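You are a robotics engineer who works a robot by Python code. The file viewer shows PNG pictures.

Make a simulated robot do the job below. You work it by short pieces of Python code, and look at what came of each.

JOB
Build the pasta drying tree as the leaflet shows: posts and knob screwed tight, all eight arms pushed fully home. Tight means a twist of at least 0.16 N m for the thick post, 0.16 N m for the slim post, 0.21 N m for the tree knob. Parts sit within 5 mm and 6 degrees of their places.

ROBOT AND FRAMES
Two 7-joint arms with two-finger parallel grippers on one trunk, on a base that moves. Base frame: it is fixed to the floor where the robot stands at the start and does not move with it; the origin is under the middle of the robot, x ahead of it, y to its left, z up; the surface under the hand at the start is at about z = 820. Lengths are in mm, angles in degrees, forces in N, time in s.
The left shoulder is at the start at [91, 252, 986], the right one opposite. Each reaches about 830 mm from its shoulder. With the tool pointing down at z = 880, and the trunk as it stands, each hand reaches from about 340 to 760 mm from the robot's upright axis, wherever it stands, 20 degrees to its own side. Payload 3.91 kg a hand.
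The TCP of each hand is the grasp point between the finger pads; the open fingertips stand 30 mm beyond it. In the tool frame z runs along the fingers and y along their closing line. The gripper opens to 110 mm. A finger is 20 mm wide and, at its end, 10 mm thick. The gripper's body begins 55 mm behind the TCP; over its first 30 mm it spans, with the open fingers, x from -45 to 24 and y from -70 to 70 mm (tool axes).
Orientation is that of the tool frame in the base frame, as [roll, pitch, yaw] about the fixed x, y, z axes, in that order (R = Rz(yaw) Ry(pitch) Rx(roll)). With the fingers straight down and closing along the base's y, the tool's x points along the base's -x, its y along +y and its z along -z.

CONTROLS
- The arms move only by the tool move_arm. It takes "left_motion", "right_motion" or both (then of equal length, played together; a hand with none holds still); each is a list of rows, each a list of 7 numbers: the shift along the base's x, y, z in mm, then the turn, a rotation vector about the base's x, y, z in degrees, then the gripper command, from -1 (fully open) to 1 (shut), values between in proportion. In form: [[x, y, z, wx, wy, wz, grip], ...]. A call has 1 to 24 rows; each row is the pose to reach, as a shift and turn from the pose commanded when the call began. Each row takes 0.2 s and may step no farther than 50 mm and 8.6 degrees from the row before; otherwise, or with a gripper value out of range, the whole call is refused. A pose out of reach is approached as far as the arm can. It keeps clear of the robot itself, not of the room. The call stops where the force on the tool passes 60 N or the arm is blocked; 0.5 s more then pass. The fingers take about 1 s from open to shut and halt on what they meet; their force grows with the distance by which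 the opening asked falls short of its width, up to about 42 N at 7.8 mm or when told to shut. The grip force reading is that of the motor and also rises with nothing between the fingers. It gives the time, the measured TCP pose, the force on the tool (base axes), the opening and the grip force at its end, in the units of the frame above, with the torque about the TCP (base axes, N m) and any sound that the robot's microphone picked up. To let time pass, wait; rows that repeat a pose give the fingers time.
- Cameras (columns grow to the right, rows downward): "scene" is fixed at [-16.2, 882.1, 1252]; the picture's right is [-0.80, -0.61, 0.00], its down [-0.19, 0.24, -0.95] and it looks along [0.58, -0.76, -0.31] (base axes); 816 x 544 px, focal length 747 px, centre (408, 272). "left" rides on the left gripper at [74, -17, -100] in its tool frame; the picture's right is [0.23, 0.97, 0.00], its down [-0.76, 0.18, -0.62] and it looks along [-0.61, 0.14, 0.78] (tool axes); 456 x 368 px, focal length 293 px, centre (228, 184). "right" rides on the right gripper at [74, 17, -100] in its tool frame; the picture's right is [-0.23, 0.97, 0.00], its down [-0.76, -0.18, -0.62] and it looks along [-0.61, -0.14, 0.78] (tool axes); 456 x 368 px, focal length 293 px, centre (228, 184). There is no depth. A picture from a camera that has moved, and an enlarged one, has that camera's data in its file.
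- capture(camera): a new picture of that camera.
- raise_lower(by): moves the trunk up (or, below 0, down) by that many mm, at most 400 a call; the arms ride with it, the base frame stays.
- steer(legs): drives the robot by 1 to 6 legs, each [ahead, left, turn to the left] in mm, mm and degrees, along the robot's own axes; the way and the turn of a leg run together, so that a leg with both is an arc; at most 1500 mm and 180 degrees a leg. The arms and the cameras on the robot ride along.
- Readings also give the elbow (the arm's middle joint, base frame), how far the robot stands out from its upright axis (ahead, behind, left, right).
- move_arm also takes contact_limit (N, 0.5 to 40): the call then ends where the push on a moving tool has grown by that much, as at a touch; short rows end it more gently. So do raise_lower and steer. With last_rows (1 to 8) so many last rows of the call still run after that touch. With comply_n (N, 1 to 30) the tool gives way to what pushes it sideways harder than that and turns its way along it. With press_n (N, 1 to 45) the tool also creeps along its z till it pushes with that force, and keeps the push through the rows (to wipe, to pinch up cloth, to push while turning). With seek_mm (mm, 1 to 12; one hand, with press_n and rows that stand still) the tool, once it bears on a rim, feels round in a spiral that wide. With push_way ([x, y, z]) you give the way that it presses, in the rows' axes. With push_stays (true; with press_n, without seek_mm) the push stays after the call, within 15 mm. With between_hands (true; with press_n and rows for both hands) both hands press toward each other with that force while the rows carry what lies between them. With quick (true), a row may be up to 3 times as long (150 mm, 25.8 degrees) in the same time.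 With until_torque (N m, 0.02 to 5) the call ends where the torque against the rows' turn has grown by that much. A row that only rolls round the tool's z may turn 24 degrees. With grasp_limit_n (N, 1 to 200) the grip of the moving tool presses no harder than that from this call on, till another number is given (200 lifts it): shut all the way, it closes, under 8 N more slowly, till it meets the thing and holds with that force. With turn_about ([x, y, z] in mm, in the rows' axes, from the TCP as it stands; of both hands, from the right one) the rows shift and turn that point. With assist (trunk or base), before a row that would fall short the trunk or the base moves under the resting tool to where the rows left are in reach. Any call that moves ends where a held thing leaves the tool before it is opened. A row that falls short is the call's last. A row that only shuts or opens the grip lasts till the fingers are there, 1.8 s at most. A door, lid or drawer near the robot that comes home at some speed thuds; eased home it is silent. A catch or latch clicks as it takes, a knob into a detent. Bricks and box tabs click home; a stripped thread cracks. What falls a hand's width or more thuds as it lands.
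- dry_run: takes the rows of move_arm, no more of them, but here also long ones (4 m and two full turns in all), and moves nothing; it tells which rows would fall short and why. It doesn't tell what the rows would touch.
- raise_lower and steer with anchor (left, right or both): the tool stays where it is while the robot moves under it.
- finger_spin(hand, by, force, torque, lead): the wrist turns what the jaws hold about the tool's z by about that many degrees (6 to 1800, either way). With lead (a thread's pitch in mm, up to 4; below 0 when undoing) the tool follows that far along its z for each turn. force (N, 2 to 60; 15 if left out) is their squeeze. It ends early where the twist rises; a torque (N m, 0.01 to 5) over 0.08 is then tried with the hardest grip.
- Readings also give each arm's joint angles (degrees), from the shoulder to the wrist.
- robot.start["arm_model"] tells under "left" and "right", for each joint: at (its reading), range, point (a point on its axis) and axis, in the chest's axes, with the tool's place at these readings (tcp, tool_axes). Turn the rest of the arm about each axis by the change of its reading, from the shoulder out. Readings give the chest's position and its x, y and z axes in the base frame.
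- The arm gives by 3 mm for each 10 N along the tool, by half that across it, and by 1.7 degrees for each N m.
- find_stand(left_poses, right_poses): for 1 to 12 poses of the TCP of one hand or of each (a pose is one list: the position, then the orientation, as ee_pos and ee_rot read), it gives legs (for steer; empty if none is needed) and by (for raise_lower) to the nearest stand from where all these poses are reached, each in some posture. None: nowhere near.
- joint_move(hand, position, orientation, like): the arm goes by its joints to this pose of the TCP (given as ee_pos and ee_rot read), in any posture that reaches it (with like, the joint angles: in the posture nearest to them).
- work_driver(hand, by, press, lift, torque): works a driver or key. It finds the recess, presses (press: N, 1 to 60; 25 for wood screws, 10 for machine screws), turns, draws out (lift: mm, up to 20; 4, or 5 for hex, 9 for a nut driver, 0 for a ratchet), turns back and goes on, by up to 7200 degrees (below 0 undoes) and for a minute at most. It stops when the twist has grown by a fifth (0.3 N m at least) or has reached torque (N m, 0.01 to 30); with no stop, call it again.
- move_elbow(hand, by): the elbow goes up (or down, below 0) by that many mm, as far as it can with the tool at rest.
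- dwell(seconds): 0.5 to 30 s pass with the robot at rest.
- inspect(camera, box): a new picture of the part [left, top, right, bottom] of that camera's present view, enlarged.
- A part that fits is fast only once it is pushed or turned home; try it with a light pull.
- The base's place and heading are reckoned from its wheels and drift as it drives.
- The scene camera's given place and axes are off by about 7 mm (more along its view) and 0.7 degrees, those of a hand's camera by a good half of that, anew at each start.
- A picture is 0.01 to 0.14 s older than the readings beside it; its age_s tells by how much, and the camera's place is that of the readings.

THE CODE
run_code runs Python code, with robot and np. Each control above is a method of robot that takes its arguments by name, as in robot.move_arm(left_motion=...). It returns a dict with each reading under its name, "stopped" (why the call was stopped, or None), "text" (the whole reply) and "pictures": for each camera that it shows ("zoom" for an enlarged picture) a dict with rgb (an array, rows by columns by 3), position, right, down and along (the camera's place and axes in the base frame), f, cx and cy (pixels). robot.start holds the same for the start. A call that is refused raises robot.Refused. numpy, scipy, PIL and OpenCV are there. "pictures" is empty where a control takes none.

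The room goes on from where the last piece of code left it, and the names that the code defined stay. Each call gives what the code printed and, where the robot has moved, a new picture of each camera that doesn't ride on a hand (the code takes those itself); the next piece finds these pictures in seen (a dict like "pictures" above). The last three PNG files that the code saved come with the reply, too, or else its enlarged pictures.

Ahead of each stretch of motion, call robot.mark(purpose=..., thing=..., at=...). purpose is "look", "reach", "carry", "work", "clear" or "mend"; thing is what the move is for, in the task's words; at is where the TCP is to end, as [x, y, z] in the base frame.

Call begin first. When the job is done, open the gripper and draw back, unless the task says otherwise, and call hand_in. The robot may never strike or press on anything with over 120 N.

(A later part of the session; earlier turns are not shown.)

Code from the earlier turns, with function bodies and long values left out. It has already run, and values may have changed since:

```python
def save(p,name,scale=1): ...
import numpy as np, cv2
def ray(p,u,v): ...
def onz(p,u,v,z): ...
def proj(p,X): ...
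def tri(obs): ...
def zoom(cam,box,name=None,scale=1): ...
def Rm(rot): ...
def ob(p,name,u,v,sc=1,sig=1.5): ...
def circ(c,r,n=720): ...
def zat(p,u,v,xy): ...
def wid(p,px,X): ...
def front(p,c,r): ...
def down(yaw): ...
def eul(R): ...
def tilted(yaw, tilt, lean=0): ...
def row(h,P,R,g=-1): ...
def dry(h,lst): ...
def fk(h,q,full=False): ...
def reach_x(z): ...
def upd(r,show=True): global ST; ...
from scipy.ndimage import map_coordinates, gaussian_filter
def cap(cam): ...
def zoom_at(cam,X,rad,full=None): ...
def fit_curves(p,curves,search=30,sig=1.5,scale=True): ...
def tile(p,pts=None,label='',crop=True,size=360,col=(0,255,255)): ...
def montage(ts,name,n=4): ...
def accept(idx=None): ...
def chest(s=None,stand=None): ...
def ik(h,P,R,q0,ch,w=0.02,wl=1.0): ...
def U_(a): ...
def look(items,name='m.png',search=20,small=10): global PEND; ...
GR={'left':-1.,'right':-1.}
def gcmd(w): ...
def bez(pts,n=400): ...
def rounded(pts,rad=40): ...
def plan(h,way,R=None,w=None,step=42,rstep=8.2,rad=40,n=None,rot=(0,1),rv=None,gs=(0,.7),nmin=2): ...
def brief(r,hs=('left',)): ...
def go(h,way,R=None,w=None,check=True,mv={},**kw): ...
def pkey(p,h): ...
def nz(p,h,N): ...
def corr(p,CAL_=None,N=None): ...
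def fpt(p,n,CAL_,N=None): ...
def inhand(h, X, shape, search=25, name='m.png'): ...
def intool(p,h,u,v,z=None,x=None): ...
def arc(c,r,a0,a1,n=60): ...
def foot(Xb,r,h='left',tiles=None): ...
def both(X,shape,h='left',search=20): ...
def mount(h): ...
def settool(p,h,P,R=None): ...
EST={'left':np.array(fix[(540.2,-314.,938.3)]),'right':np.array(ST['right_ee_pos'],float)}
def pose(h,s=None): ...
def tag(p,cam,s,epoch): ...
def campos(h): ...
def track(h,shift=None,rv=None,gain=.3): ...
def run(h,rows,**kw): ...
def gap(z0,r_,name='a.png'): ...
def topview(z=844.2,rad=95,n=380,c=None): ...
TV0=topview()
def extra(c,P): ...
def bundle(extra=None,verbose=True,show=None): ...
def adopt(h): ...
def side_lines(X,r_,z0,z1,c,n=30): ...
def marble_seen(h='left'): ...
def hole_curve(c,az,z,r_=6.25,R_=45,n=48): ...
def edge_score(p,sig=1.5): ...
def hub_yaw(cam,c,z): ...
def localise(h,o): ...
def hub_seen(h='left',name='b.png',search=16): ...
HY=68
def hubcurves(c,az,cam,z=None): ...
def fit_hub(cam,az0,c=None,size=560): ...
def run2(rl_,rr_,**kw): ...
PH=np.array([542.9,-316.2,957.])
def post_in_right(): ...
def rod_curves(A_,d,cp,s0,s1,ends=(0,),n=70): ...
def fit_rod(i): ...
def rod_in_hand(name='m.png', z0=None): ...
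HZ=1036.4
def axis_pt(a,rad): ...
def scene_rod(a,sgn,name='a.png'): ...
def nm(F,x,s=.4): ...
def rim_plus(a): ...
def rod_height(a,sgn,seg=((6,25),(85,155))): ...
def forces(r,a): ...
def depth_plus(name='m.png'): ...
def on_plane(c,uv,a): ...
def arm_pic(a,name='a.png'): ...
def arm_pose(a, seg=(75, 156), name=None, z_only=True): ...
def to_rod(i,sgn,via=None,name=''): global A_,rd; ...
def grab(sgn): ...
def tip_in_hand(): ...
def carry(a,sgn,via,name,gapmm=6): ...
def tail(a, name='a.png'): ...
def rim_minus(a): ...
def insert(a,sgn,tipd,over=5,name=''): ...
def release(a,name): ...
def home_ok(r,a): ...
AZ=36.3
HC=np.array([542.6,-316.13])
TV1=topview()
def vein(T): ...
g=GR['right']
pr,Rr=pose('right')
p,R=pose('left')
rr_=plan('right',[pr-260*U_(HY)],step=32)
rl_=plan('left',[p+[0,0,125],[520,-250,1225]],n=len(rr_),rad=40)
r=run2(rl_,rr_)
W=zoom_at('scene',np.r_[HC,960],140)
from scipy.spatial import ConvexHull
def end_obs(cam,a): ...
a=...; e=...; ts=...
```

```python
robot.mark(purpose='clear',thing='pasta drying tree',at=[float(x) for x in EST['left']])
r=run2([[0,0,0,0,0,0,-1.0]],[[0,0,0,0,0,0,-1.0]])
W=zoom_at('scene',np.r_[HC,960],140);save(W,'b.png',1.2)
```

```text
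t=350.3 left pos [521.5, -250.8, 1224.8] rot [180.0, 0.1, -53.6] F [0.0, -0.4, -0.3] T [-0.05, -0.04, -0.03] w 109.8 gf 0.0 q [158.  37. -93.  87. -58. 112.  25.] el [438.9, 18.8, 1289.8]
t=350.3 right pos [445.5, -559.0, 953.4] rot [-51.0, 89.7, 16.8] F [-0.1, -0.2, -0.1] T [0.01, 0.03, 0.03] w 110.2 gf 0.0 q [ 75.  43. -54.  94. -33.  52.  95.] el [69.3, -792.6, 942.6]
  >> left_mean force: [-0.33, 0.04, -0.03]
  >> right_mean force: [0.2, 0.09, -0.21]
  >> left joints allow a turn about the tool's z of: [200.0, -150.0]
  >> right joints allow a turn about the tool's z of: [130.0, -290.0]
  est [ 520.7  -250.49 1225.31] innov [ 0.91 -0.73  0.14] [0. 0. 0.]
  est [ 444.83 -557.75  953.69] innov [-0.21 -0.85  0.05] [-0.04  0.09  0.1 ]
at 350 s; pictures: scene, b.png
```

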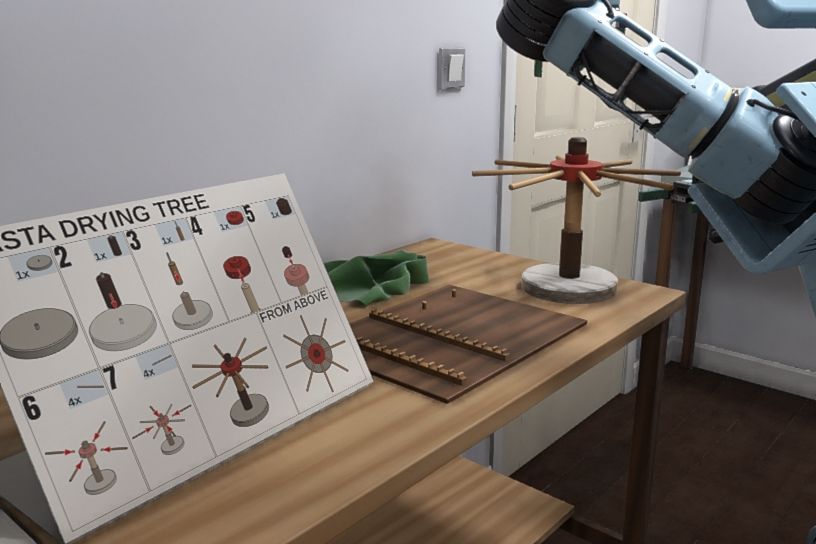

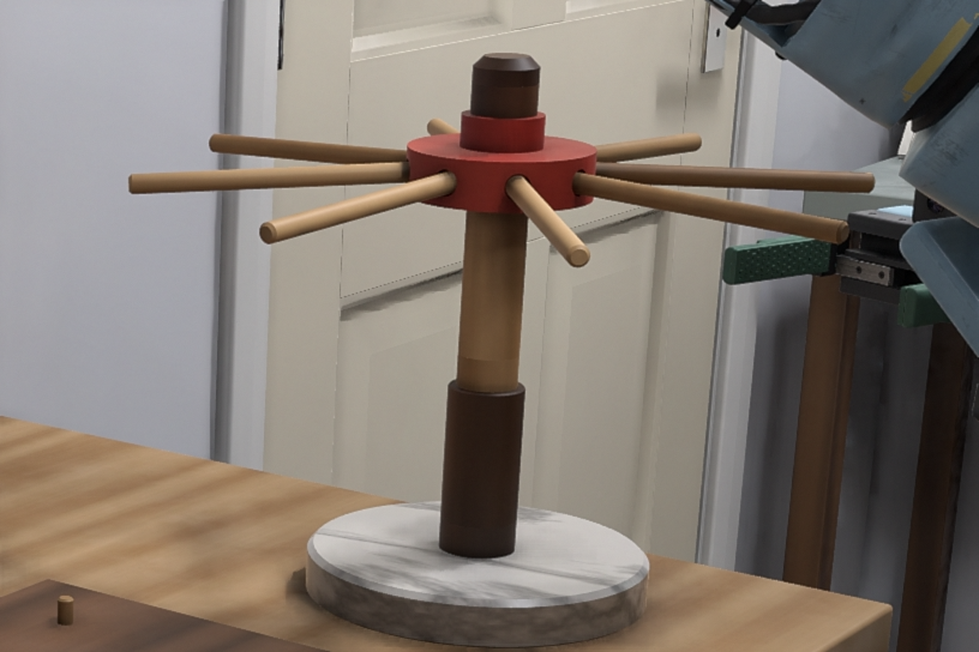

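Request:
hand_in()

```text
Handed in.
```

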